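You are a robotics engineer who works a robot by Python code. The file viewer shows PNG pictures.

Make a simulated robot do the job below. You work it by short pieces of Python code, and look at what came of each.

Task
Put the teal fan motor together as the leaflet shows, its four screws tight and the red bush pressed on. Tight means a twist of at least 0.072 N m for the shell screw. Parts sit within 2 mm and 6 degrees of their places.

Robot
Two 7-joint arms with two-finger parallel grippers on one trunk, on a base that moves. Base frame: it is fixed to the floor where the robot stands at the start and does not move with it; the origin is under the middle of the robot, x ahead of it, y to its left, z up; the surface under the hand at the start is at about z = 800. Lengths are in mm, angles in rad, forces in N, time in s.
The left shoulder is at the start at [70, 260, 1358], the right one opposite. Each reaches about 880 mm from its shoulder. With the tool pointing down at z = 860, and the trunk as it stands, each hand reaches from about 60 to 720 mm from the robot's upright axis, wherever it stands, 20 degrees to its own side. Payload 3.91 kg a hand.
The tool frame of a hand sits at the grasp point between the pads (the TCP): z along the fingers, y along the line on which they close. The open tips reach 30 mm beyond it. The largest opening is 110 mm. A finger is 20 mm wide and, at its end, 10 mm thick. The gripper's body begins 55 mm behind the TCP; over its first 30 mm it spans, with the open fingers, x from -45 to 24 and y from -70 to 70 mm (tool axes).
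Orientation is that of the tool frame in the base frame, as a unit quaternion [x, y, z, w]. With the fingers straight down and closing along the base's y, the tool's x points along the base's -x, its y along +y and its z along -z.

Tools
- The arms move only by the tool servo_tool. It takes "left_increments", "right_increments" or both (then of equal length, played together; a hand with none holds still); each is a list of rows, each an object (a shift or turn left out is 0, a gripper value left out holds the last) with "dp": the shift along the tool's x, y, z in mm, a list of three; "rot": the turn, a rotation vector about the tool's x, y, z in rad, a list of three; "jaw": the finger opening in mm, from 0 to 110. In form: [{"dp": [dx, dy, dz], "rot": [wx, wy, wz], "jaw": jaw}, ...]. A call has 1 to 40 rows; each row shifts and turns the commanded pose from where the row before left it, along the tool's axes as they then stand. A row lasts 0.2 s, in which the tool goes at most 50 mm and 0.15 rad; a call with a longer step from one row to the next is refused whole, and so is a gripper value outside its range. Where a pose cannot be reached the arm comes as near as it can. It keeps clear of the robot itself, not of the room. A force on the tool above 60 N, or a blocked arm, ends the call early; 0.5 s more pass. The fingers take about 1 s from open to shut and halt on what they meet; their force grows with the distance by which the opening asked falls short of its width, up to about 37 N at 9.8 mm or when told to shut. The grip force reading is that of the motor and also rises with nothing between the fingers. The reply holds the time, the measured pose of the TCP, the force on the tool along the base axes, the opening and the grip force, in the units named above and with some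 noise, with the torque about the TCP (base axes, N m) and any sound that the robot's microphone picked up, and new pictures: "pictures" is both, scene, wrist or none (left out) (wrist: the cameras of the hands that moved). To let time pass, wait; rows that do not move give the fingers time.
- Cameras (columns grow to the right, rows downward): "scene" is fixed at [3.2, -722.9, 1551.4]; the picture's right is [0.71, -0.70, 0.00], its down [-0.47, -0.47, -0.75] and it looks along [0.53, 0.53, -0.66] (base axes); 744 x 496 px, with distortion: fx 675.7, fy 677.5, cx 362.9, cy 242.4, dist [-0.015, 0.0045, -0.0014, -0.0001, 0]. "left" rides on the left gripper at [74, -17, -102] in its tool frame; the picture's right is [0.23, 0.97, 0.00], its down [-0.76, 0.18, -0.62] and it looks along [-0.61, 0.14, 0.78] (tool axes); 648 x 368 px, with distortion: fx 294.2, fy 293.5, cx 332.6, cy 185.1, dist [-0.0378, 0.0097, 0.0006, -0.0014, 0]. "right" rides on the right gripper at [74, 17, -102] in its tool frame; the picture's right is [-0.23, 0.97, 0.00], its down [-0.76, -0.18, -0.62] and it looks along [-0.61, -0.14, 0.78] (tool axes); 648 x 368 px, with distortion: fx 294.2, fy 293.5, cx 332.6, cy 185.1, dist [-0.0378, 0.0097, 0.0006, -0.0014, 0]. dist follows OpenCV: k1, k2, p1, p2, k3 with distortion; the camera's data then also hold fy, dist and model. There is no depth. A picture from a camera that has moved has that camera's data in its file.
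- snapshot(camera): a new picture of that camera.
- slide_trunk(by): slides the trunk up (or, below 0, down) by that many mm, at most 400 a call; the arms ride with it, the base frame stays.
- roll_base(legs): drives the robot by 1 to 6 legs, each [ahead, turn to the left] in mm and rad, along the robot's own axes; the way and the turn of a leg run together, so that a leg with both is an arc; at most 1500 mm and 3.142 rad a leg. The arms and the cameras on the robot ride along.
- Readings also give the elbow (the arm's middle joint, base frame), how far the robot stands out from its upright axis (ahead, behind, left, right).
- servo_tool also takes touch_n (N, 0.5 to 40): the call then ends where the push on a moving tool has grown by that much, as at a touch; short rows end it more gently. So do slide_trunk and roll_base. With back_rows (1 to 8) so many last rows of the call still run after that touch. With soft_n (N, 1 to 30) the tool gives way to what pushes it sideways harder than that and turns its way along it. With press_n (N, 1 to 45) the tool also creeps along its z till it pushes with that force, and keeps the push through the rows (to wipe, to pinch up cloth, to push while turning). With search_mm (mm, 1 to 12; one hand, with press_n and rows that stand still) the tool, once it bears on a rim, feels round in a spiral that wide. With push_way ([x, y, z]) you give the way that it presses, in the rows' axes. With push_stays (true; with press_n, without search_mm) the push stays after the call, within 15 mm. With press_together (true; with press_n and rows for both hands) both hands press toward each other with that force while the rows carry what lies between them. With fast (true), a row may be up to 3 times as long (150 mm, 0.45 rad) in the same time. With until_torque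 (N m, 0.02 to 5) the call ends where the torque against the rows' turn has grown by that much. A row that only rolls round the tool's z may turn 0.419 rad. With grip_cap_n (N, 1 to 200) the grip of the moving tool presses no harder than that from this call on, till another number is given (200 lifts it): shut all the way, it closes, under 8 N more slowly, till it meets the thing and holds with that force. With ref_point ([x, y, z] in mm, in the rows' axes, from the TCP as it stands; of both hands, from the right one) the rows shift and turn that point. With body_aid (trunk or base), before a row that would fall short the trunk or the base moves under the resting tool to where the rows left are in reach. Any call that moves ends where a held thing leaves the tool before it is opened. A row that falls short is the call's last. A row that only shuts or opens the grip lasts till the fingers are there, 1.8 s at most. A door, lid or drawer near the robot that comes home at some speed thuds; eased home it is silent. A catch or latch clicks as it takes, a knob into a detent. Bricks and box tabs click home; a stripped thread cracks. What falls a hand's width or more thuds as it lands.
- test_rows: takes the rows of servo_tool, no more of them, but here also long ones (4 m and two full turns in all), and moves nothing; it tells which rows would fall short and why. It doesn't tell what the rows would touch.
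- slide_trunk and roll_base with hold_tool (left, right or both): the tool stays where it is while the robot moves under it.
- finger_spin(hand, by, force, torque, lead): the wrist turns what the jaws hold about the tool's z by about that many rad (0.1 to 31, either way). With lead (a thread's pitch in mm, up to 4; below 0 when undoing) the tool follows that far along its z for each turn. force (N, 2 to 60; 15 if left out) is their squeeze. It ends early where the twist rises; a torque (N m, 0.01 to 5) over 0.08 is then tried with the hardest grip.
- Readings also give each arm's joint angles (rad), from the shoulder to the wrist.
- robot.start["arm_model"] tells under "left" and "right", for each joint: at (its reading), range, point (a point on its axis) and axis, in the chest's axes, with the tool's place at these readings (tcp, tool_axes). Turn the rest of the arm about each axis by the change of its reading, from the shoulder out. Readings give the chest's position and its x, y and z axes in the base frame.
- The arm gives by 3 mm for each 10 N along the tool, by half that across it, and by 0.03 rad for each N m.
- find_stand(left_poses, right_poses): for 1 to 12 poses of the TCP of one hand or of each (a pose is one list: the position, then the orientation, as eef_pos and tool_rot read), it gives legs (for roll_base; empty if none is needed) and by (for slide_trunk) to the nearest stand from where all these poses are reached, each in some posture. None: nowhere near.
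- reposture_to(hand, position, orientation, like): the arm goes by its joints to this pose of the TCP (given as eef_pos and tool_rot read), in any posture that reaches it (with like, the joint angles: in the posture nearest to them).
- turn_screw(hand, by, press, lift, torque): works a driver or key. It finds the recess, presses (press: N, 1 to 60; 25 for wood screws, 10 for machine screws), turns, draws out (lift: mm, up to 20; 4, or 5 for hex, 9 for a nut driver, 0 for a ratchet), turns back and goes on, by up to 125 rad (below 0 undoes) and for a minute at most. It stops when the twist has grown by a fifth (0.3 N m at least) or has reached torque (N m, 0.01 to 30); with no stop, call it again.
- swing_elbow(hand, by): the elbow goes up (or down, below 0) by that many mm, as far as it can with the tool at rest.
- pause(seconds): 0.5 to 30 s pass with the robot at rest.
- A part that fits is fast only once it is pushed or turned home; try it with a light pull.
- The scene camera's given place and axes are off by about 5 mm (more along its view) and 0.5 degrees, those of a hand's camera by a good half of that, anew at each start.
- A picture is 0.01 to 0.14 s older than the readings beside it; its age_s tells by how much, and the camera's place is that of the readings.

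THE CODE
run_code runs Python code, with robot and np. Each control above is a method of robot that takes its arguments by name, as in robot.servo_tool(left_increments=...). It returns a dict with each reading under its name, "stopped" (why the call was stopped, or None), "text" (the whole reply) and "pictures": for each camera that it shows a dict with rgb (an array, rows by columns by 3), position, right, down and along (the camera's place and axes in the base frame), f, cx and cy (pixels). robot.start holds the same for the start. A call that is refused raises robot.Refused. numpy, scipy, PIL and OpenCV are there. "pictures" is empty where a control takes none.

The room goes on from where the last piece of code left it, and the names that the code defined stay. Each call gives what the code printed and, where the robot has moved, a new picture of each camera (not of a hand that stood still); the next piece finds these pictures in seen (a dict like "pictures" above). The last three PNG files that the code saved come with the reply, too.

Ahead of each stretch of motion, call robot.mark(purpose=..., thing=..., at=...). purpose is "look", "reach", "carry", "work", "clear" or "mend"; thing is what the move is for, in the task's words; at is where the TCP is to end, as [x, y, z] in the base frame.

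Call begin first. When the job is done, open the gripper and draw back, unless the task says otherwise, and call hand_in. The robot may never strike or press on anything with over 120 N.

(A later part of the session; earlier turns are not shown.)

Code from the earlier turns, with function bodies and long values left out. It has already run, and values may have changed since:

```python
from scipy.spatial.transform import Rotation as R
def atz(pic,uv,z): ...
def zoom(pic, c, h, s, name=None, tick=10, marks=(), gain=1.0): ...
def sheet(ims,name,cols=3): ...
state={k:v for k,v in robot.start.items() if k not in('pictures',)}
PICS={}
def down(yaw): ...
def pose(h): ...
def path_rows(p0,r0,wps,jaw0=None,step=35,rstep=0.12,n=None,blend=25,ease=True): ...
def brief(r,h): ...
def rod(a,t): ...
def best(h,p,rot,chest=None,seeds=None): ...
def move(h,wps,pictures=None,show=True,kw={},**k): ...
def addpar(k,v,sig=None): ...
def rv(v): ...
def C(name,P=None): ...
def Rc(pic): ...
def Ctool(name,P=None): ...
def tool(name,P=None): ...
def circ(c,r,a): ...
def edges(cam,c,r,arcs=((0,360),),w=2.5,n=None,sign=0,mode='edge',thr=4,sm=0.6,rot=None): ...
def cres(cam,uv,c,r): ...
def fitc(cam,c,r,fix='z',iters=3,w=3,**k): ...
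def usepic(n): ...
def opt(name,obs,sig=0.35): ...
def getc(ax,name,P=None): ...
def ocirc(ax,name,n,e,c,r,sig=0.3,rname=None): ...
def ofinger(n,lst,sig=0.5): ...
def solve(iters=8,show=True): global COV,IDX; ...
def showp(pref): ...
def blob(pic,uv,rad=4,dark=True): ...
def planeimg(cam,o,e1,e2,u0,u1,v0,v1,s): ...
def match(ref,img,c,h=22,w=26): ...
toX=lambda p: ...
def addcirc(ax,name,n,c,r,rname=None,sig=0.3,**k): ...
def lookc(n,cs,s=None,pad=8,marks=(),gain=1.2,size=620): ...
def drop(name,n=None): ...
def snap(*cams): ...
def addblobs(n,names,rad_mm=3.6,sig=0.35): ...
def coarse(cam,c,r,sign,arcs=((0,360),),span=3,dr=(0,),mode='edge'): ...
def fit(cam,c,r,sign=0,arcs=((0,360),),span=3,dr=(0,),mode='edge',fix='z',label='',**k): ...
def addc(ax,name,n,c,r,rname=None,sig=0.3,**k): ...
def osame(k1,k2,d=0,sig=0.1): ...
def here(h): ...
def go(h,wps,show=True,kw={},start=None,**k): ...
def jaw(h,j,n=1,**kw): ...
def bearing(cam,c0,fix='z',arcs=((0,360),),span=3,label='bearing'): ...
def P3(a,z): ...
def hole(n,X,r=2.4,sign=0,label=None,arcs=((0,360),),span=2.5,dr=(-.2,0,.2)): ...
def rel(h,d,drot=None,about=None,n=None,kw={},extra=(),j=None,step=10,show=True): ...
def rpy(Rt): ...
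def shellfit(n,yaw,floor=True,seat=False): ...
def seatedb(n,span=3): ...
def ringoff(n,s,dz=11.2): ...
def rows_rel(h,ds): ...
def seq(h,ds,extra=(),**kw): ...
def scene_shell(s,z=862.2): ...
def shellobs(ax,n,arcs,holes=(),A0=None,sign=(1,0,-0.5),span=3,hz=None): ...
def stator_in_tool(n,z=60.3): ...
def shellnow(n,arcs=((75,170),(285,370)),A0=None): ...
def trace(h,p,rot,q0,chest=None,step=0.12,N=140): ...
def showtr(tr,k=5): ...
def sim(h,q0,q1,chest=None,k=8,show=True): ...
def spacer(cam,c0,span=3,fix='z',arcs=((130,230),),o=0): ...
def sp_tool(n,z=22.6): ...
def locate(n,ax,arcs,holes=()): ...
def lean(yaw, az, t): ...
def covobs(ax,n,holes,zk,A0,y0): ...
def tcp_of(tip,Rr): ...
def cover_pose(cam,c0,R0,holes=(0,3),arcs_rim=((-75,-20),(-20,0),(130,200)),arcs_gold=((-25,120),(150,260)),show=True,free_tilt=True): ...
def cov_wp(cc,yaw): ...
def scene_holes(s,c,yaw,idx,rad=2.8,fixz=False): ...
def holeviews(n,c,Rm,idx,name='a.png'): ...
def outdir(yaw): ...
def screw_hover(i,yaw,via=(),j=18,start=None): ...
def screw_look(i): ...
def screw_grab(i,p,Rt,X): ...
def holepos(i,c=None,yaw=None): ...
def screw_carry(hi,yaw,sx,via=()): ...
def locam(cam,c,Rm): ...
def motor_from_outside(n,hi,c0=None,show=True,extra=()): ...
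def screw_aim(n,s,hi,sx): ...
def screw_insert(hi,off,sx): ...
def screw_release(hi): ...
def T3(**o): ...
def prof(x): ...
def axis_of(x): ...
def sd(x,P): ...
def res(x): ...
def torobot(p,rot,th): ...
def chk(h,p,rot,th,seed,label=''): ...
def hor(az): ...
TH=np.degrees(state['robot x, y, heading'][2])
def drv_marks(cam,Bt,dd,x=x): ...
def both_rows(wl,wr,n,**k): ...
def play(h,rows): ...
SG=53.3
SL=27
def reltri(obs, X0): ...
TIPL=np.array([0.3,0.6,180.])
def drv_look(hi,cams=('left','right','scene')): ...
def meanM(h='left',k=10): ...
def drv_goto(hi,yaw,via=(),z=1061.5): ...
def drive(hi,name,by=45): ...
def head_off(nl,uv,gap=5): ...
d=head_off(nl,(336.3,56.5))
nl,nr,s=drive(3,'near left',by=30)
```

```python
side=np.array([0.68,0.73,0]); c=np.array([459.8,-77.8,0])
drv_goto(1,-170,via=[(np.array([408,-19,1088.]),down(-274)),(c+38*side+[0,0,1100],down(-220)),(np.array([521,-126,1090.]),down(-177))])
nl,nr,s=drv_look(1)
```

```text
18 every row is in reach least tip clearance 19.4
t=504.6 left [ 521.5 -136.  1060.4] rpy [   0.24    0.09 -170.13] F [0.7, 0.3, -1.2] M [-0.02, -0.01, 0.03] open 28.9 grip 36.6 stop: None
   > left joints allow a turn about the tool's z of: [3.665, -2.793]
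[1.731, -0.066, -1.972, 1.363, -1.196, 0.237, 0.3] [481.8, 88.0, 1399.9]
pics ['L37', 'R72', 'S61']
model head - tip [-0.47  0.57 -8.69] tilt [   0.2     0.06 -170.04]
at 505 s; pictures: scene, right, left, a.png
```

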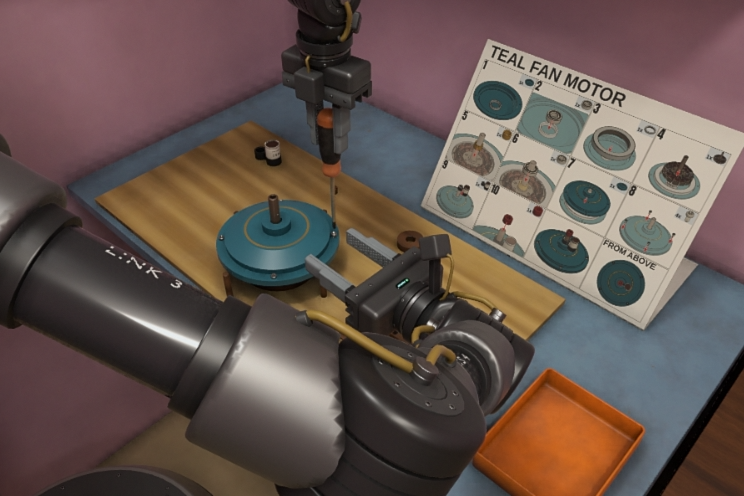

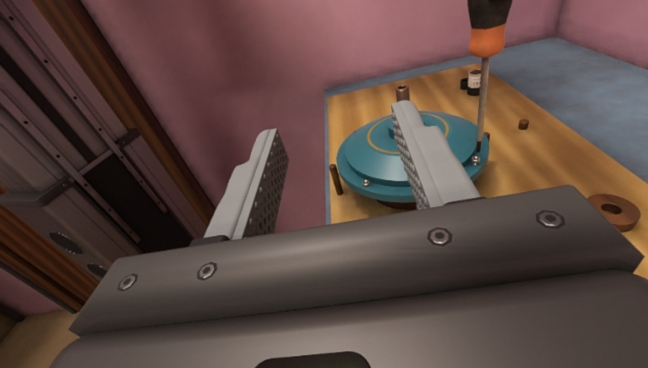

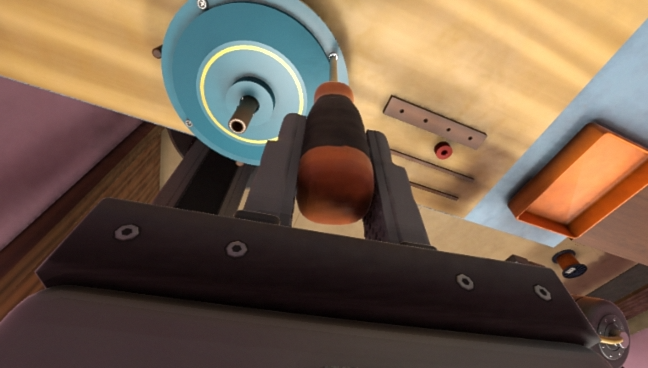

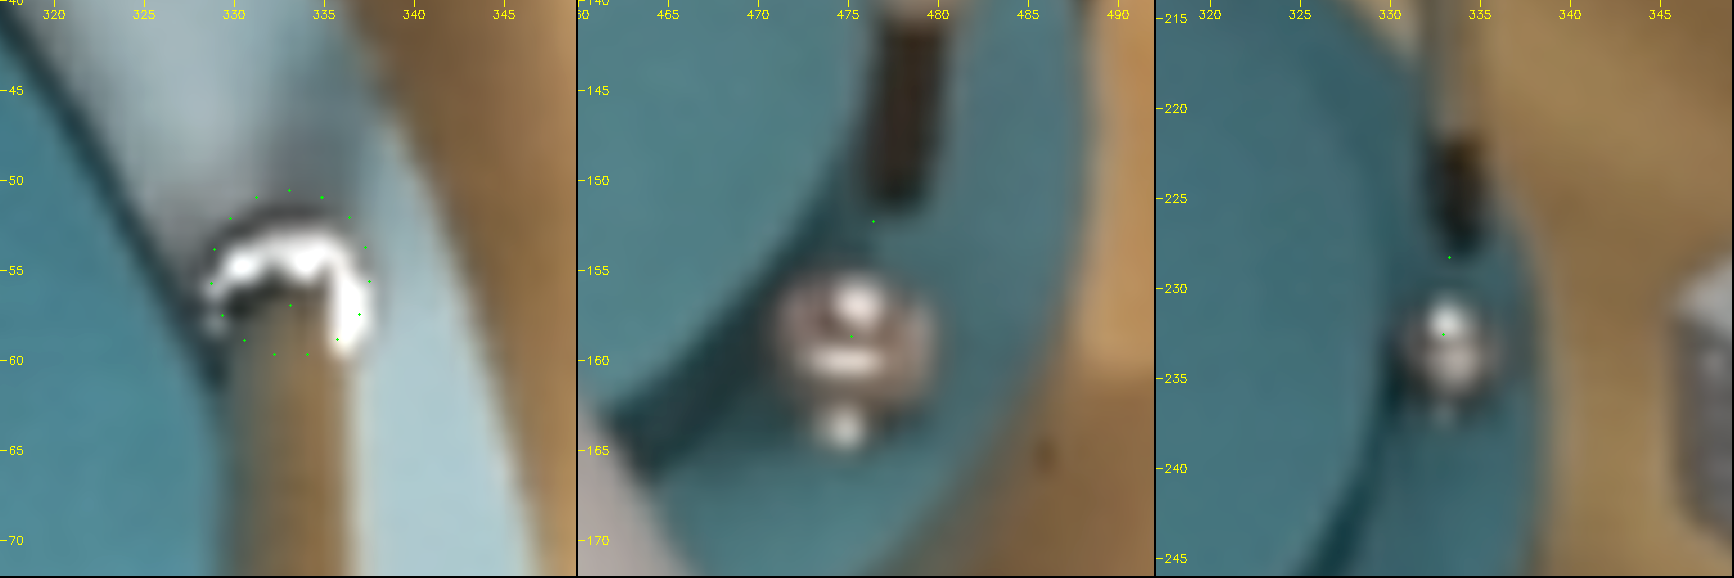

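```python
d=head_off(nl,(333,57.1),6)
rel('left',(0.8*d[0],0.8*d[1],-0.7),n=1)
nl,nr,s=drv_look(1)
```

```text
head - tip [-1.61 -0.59 -6.  ]
t=505.2 left [ 521.5 -135.8 1061. ] rpy [   0.24    0.09 -170.13] F [0.1, -0.6, -1.0] M [0.0, -0.02, 0.03] open 28.9 grip 37.5 stop: None
   > left joints allow a turn about the tool's z of: [3.665, -2.793]
   moved [0.  0.2 0.6]
pics ['L38', 'R73', 'S62']
model head - tip [ 0.9  -0.36 -6.69] tilt [   0.2     0.15 -170.2 ]
at 505 s; pictures: scene, right, a.png
```

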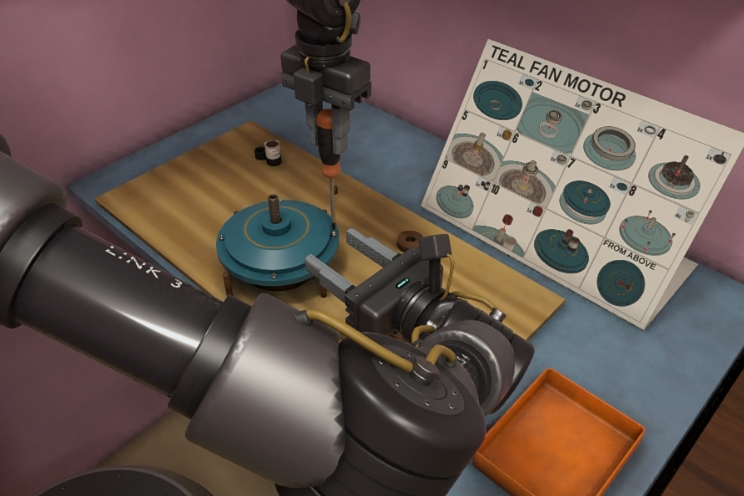

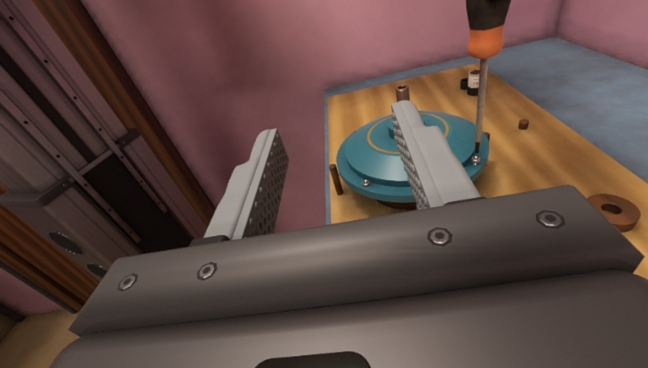

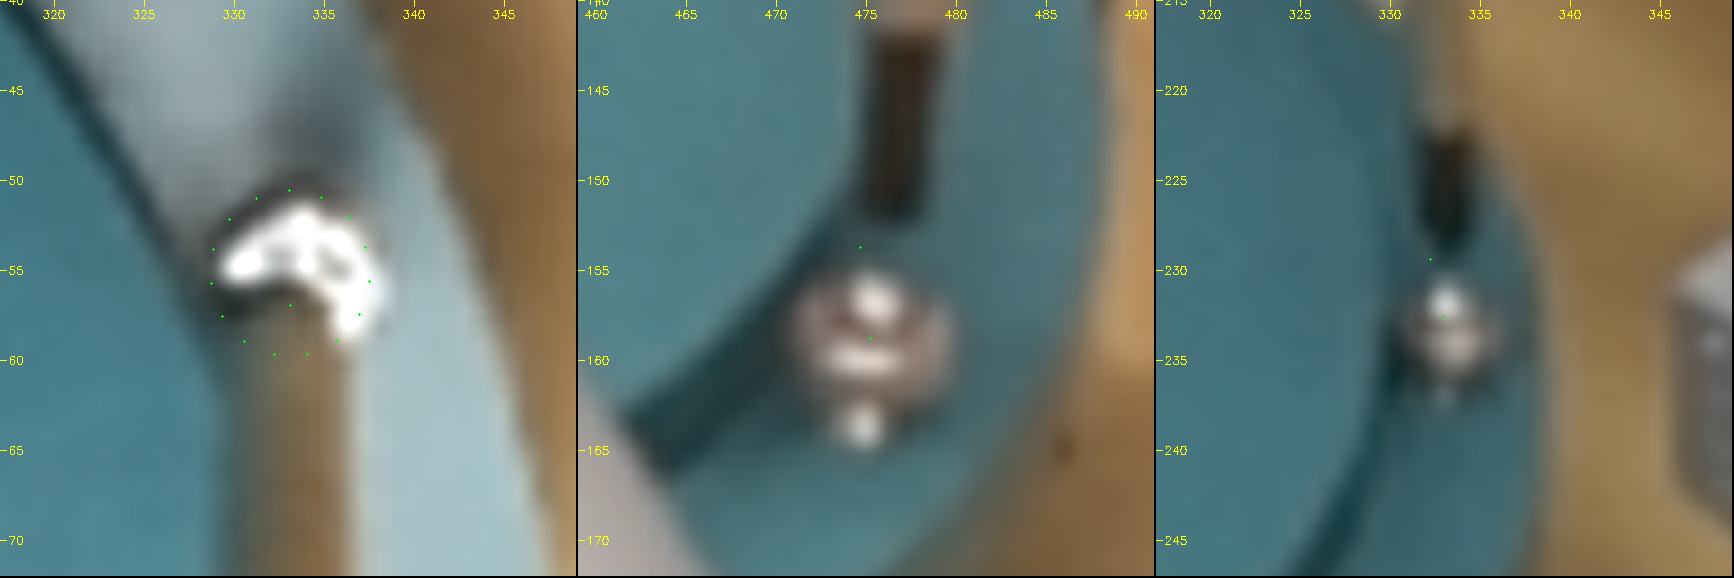

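```python
nl,nr,s=drive(1,'far right')
```

```text
t=564.3 left [ 520.7 -136.7 1055.2] rpy [-0.03 -0.58 28.49] F [0.0, -0.2, -0.1] M [0.02, 0.01, 0.0] open 28.9 grip 36.8 stop: None
   > turned: 17.087
[2.004, -0.276, -2.564, 1.485, -0.482, 0.485, -2.135] [429.8, 35.8, 1481.9]
[(17.087, None, np.float64(1055.2))]
pics ['L39', 'R74', 'S63']
model head - tip [ 0.37  0.84 -4.17] tilt [-0.18 -0.63 28.52]
at 564 s; pictures: scene, left, a.png
```

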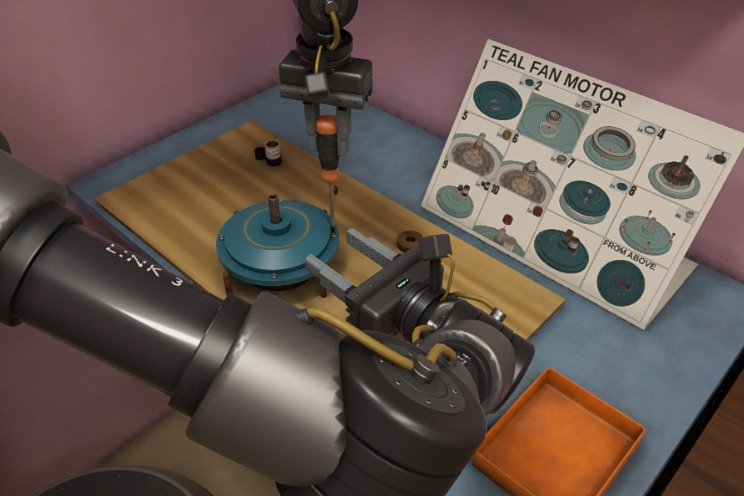

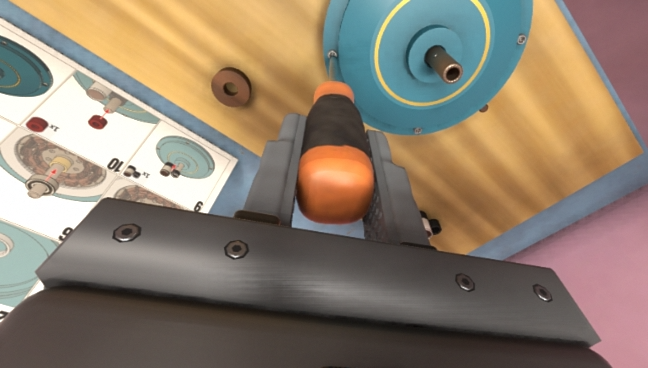

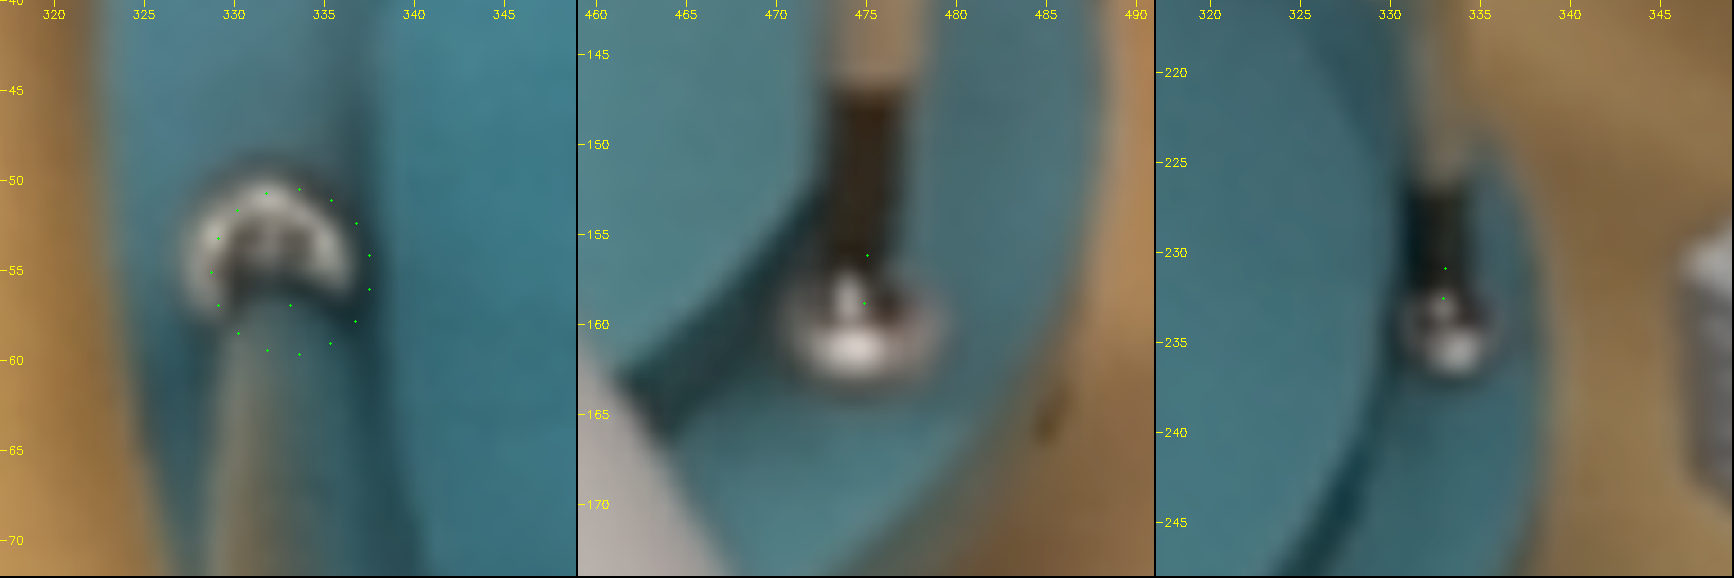

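```python
nl,nr,s=drive(1,'far right',by=30)
```

```text
t=586.8 left [ 522.2 -137.7 1049.9] rpy [ 0.16 -0.63 61.34] F [-0.1, 0.0, 0.2] M [-0.02, 0.11, -0.04] open 28.9 grip 37.0 stop: the twist has grown
   > turned: 8.779
   > stopped: the twist has grown
[1.963, -0.262, -2.529, 1.454, -0.543, 0.482, -1.602] [437.2, 33.8, 1470.4]
[(17.087, None, np.float64(1055.2)), (8.779, 'the twist has grown', np.float64(1049.9))]
pics ['L40', 'R75', 'S64']
model head - tip [ 0.17 -0.26  3.73] tilt [ 0.22 -0.46 61.28]
at 587 s; pictures: scene, right, left, a.png
```

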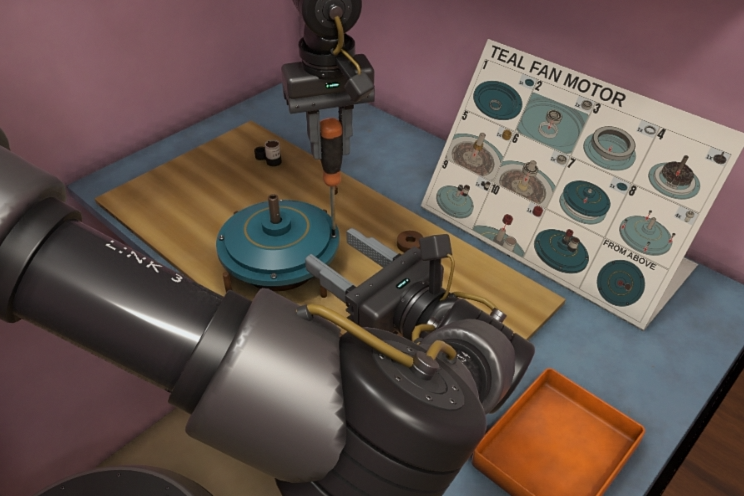

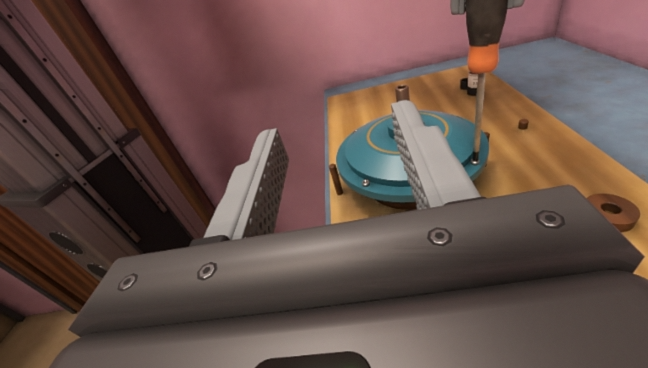

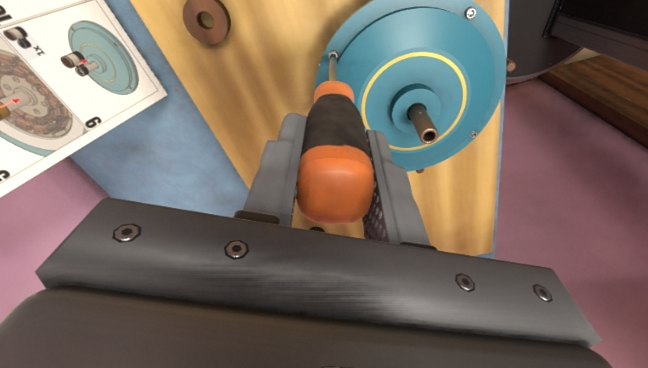

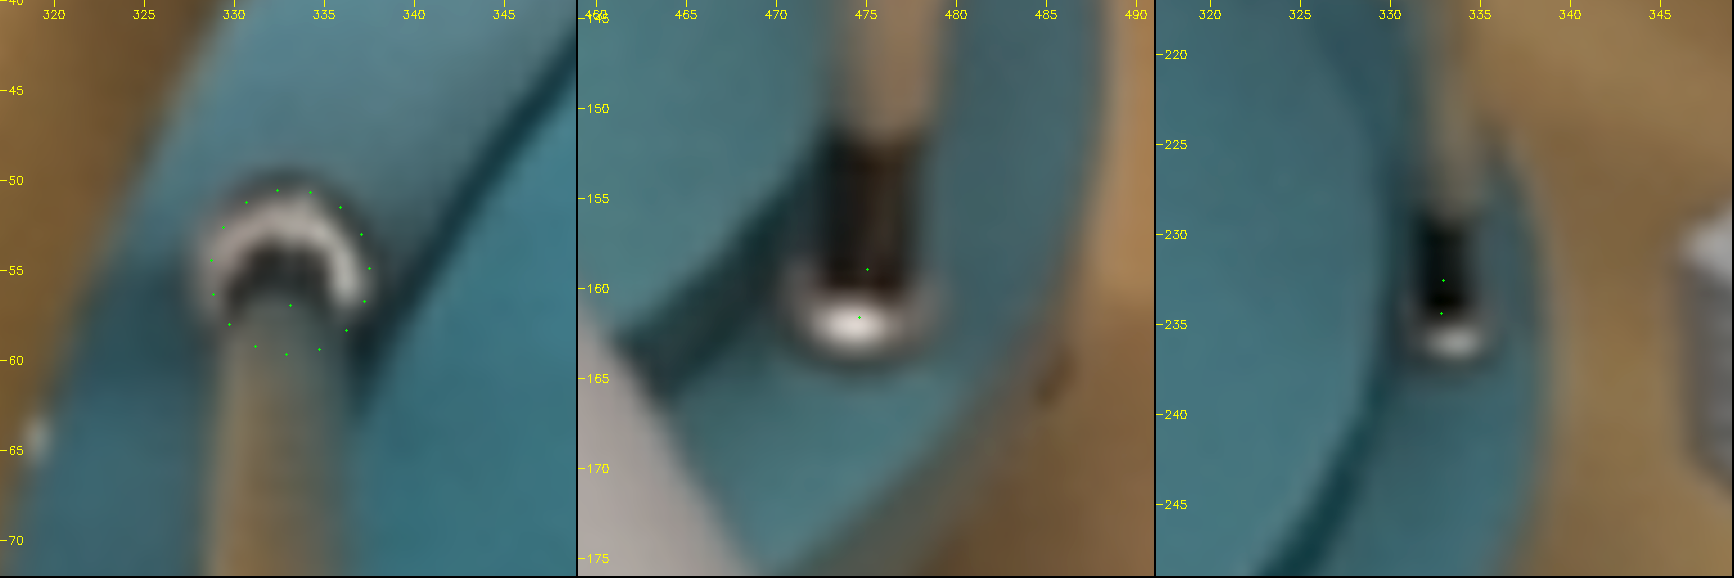

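```python
pl,ql=pose('left'); pr,qr=pose('right')
LT=np.array([395.5,-153.5,1082.5]); RT=np.array([397,-175,1056.])+[0,-42,0]
wl=[(pl+[0,0,16],ql),(np.array([510,-142,1084.]),down(-285)),(LT,down(-180))]
wr=[(RT,hor(90),56)]
a=both_rows(wl,wr,18,step=24,rstep=0.14,blend=12)
print(max(np.linalg.norm(r['rot']) for r in a['left_increments']))
for pp,qq in play('left',a['left_increments'])[:6]: print((pp+qq.apply([0,0,183])).round(1))
tx=robot.test_rows(**a)['text']; print(tx); assert 'fall short' not in tx
robot.mark(purpose='carry',thing='screwdriver back to the right hand',at=LT.tolist())
r=robot.servo_tool(**a); brief(r,'left'); brief(r,'right'); print(state['left_joint angles'],state['left_elbow'])
nl,nr,s=snap('left','right','scene')
def drv_in_left(nl):
    pl_,Rl_=tool(nl); return pl_+Rl_@[0.2,0.5,-SL],Rl_@[0,0,1.]
Bn,dn=drv_in_left(nl); pr_,Rr_=tool(nr); print('grip point in right tool',Rr_.T@(Bn+SG*dn-pr_),'dir',Rr_.T@dn)
sheet([zoom(PICS[nr],(335,120),(120,120),3.3,gain=1.3,marks=[drv_marks(C(nr),Bn,dn)]),zoom(PICS[nl],(335,140),(100,100),4,gain=1.3,marks=[drv_marks(C(nl),Bn,dn)])],'a.png',2)
```

```text
0.1352903464644297
[ 522.7 -135.7  873.9]
[ 520.4 -136.8  886.1]
[ 513.2 -140.4  896.3]
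[ 505.4 -142.5  900.9]
[ 496.9 -143.3  900.8]
[ 488.5 -144.2  900.7]
every row is in reach
t=590.7 left [ 395.7 -152.  1081.4] rpy [  0.11   0.34 179.89] F [0.3, -0.5, -0.6] M [-0.01, 0.01, 0.02] open 28.9 grip 37.2 stop: None
   > left joints allow a turn about the tool's z of: [3.665, -2.443]
   > right joints allow a turn about the tool's z of: [5.76, -1.222]
t=590.7 right [ 397.9 -217.  1056.1] rpy [ 44.8   89.92 -44.8 ] F [-0.7, -0.5, 0.2] M [0.02, -0.04, -0.01] open 55.7 grip 0.1 stop: None
   > left joints allow a turn about the tool's z of: [3.665, -2.443]
   > right joints allow a turn about the tool's z of: [5.76, -1.222]
[1.803, -0.157, -1.913, 1.742, -1.162, 0.155, 0.576] [462.2, 57.7, 1435.4]
pics ['L41', 'R76', 'S65']
grip point in right tool [ 0.79 -2.63 63.78] dir [-1.  0.  0.]
at 591 s; pictures: scene, right, left, a.png
```

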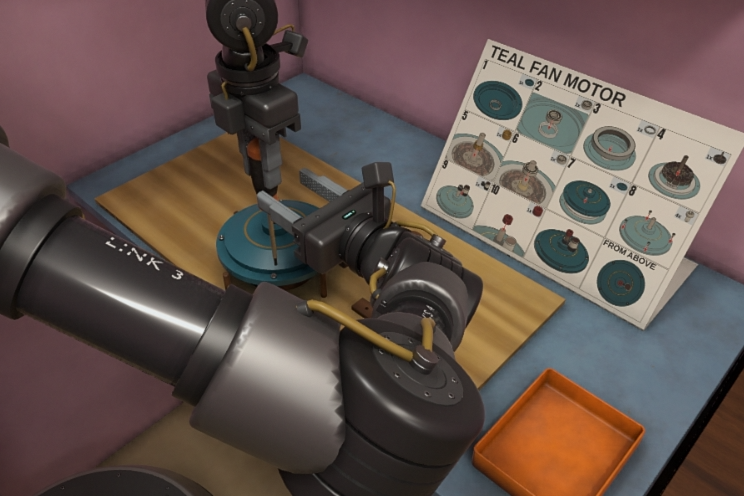

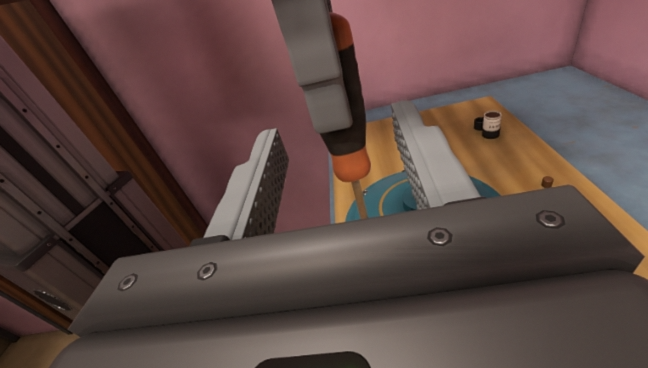

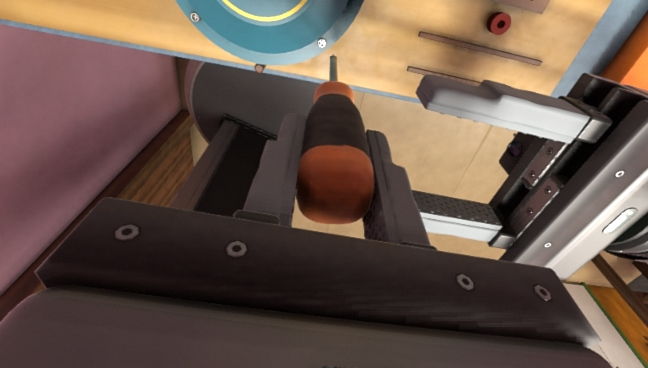

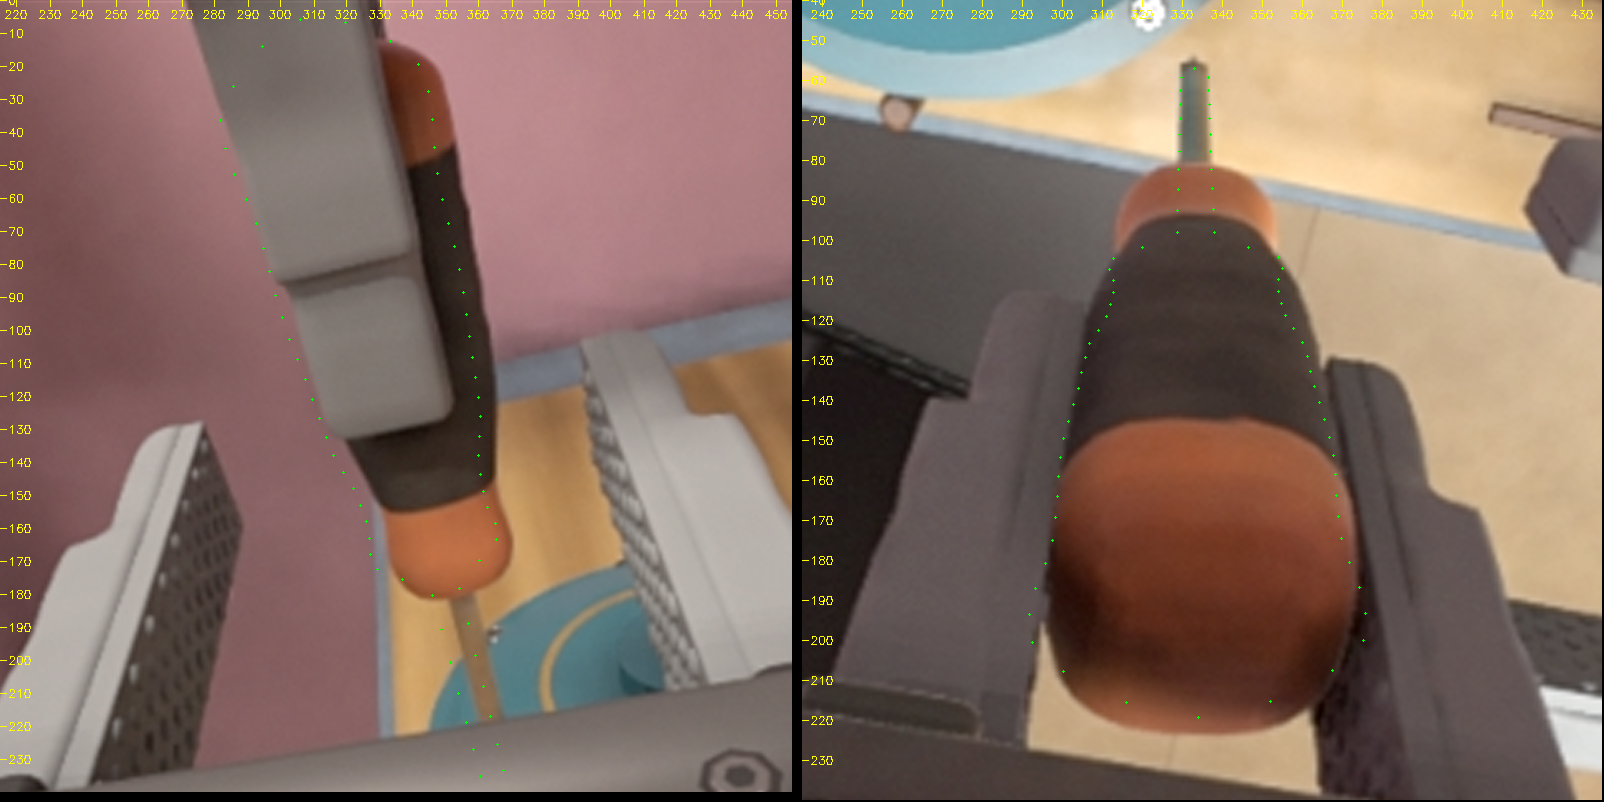

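```python
p,q=pose('right'); Tt=p+q.apply([0,0.1,42.0])
robot.mark(purpose='reach',thing='screwdriver handle in the left hand',at=Tt.tolist())
r=robot.servo_tool(right_increments=path_rows(p,q,[(Tt,q,46)],step=16)); brief(r,'right'); brief(r,'left')
nl,nr=snap('left','right')
tr=Ctool(nr)
sheet([zoom(PICS[nr],(335,120),(120,120),3.3,gain=1.3,marks=[drv_marks(tr,np.array([SG,0,21.7]),np.array([-1.,0,0]))]),zoom(PICS[nl],(335,140),(100,100),4,gain=1.3),zoom(PICS['R59'],(335,120),(120,120),3.3,gain=1.3,marks=[drv_marks(tr,np.array([SG,0,21.7]),np.array([-1.,0,0]))]),zoom(PICS['L24'],(335,140),(100,100),4,gain=1.3)],'a.png',2)
```

```text
t=592.1 right [ 396.6 -173.5 1056.4] rpy [ 44.89  89.84 -44.89] F [0.3, 0.3, 0.1] M [0.01, 0.02, 0.02] open 45.3 grip 0.0 stop: None
   > right joints allow a turn about the tool's z of: [5.76, -1.047]
t=592.1 left [ 395.6 -152.  1081.4] rpy [  0.23   0.23 179.77] F [0.3, 0.2, -1.4] M [-0.03, -0.01, 0.0] open 28.9 grip 37.0 stop: None
   > right joints allow a turn about the tool's z of: [5.76, -1.047]
pics ['L42', 'R77']
at 592 s; pictures: scene, right, a.png
```

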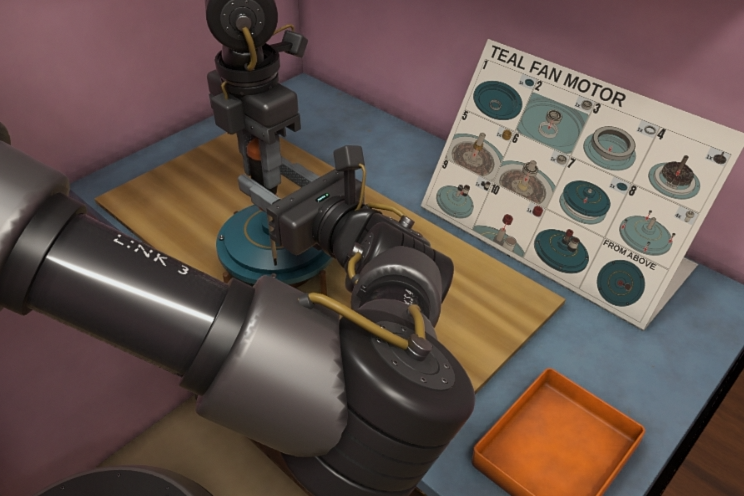

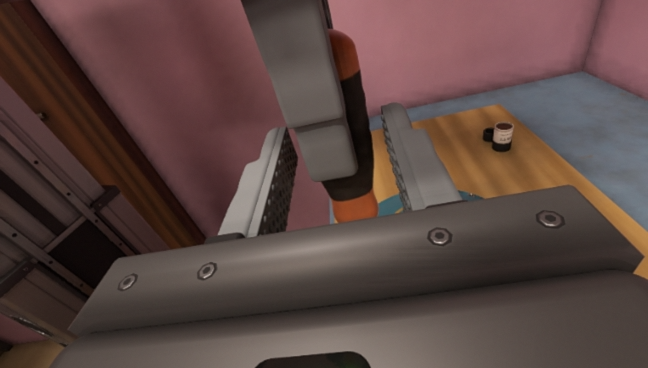

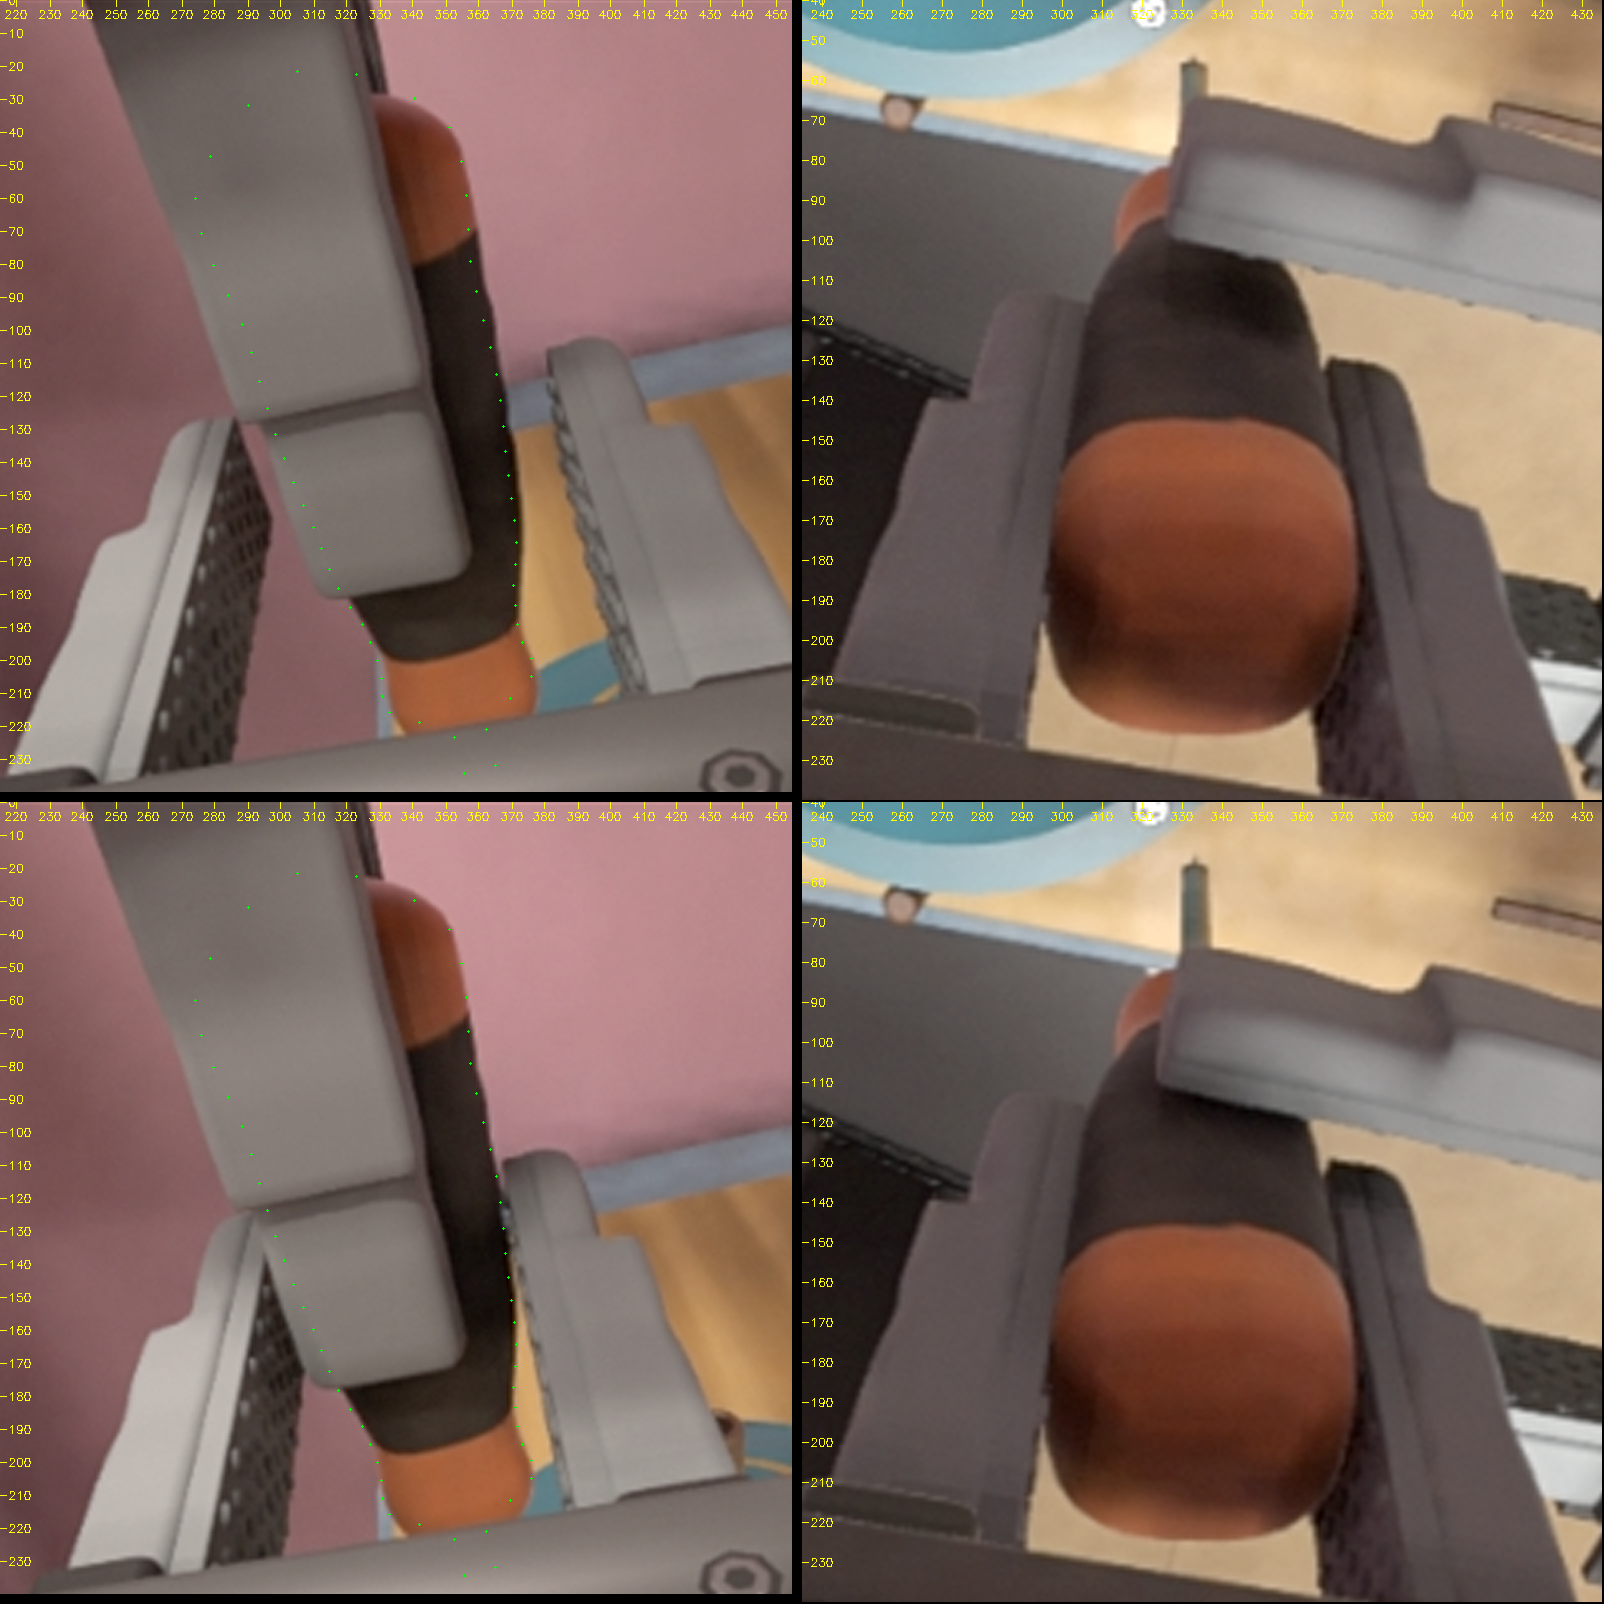

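```python
r=jaw('right',0); brief(r,'left')
qL=np.array(state['left_joint angles'])
ZB=R.from_euler('z',TH,degrees=True)
def elbows(p,rot,label):
    pp,rr=torobot(p,rot,TH); L=trace('left',pp,rr,[1.4,0.4,-1.95,1.1,-1.1,0,1.2])
    print(label)
    for tq in (-1.75,-1.85,-1.97,-2.1,-2.3):
        q,mg,el=min(L,key=lambda t:abs(t[0][2]-tq)); print('   ',q.round(2),'mg %.2f'%mg,ZB.apply(el).round())
elbows([629,148,855],down(-78),'cap upright')
elbows([629,148,930],down(-78),'cap hover')
elbows([629,148,855],lean(-78,-78,12),'cap lean 12')
elbows([461,-110,945],lean(-88,-88,12),'place lean 12')
sheet([PICS[n]['rgb'] for n in ['L33','L36','L31','L32']],'a.png',2)
```

```text
t=593.3 right [ 396.9 -173.7 1055.9] rpy [89.94 89.89  0.06] F [2.2, -0.7, 0.3] M [0.05, 0.04, 0.01] open 32.5 grip 37.2 stop: None
   > right joints allow a turn about the tool's z of: [5.76, -1.047]
t=593.3 left [ 395.4 -151.8 1081.2] rpy [  0.23   0.23 179.66] F [-1.4, 0.4, -0.9] M [0.01, 0.02, 0.01] open 28.9 grip 37.0 stop: None
   > right joints allow a turn about the tool's z of: [5.76, -1.047]
cap upright
    [ 1.18  0.49 -1.71  1.06 -1.13 -0.14  1.03] mg 0.34 [ 482.  297. 1225.]
    [ 1.25  0.48 -1.88  1.09 -1.04 -0.05  1.11] mg 0.43 [ 489.  292. 1242.]
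    [ 1.32  0.45 -2.05  1.13 -0.94  0.03  1.2 ] mg 0.52 [ 495.  285. 1258.]
    [ 1.35  0.44 -2.13  1.14 -0.89  0.07  1.25] mg 0.44 [ 498.  280. 1266.]
    [ 1.4   0.41 -2.29  1.17 -0.78  0.13  1.34] mg 0.27 [ 503.  269. 1281.]
cap hover
    [ 1.34  0.56 -1.75  1.28 -1.23 -0.1   1.18] mg 0.24 [ 493.  320. 1278.]
    [ 1.38  0.55 -1.83  1.29 -1.18 -0.06  1.21] mg 0.29 [ 496.  318. 1288.]
    [ 1.45  0.53 -2.    1.32 -1.07  0.02  1.28] mg 0.39 [ 501.  310. 1308.]
    [ 1.49  0.52 -2.08  1.34 -1.02  0.05  1.32] mg 0.45 [ 503.  306. 1318.]
    [ 1.59  0.46 -2.33  1.38 -0.84  0.15  1.43] mg 0.24 [ 509.  287. 1346.]
cap lean 12
    [ 1.19  0.32 -1.72  0.83 -1.3  -0.2   1.  ] mg 0.16 [ 485.  235. 1219.]
    [ 1.24  0.31 -1.89  0.87 -1.24 -0.08  1.09] mg 0.23 [ 490.  231. 1232.]
    [ 1.27  0.3  -1.97  0.89 -1.2  -0.03  1.13] mg 0.27 [ 493.  228. 1238.]
    [ 1.32  0.28 -2.13  0.94 -1.11  0.08  1.22] mg 0.35 [ 497.  222. 1252.]
    [ 1.37  0.26 -2.29  0.98 -1.01  0.17  1.31] mg 0.28 [ 500.  213. 1265.]
place lean 12
    [ 1.42 -0.17 -1.95  1.24 -1.4   0.    1.73] mg 0.07 [ 460.   52. 1294.]
    [ 1.42 -0.17 -1.95  1.24 -1.4   0.    1.73] mg 0.07 [ 460.   52. 1294.]
    [ 1.42 -0.17 -1.95  1.24 -1.4   0.    1.73] mg 0.07 [ 460.   52. 1294.]
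    [ 1.49 -0.2  -2.09  1.29 -1.27  0.11  1.79] mg 0.20 [ 459.   43. 1317.]
    [ 1.59 -0.26 -2.29  1.34 -1.07  0.25  1.91] mg 0.14 [ 451.   26. 1349.]
at 593 s; pictures: scene, right, a.png
```

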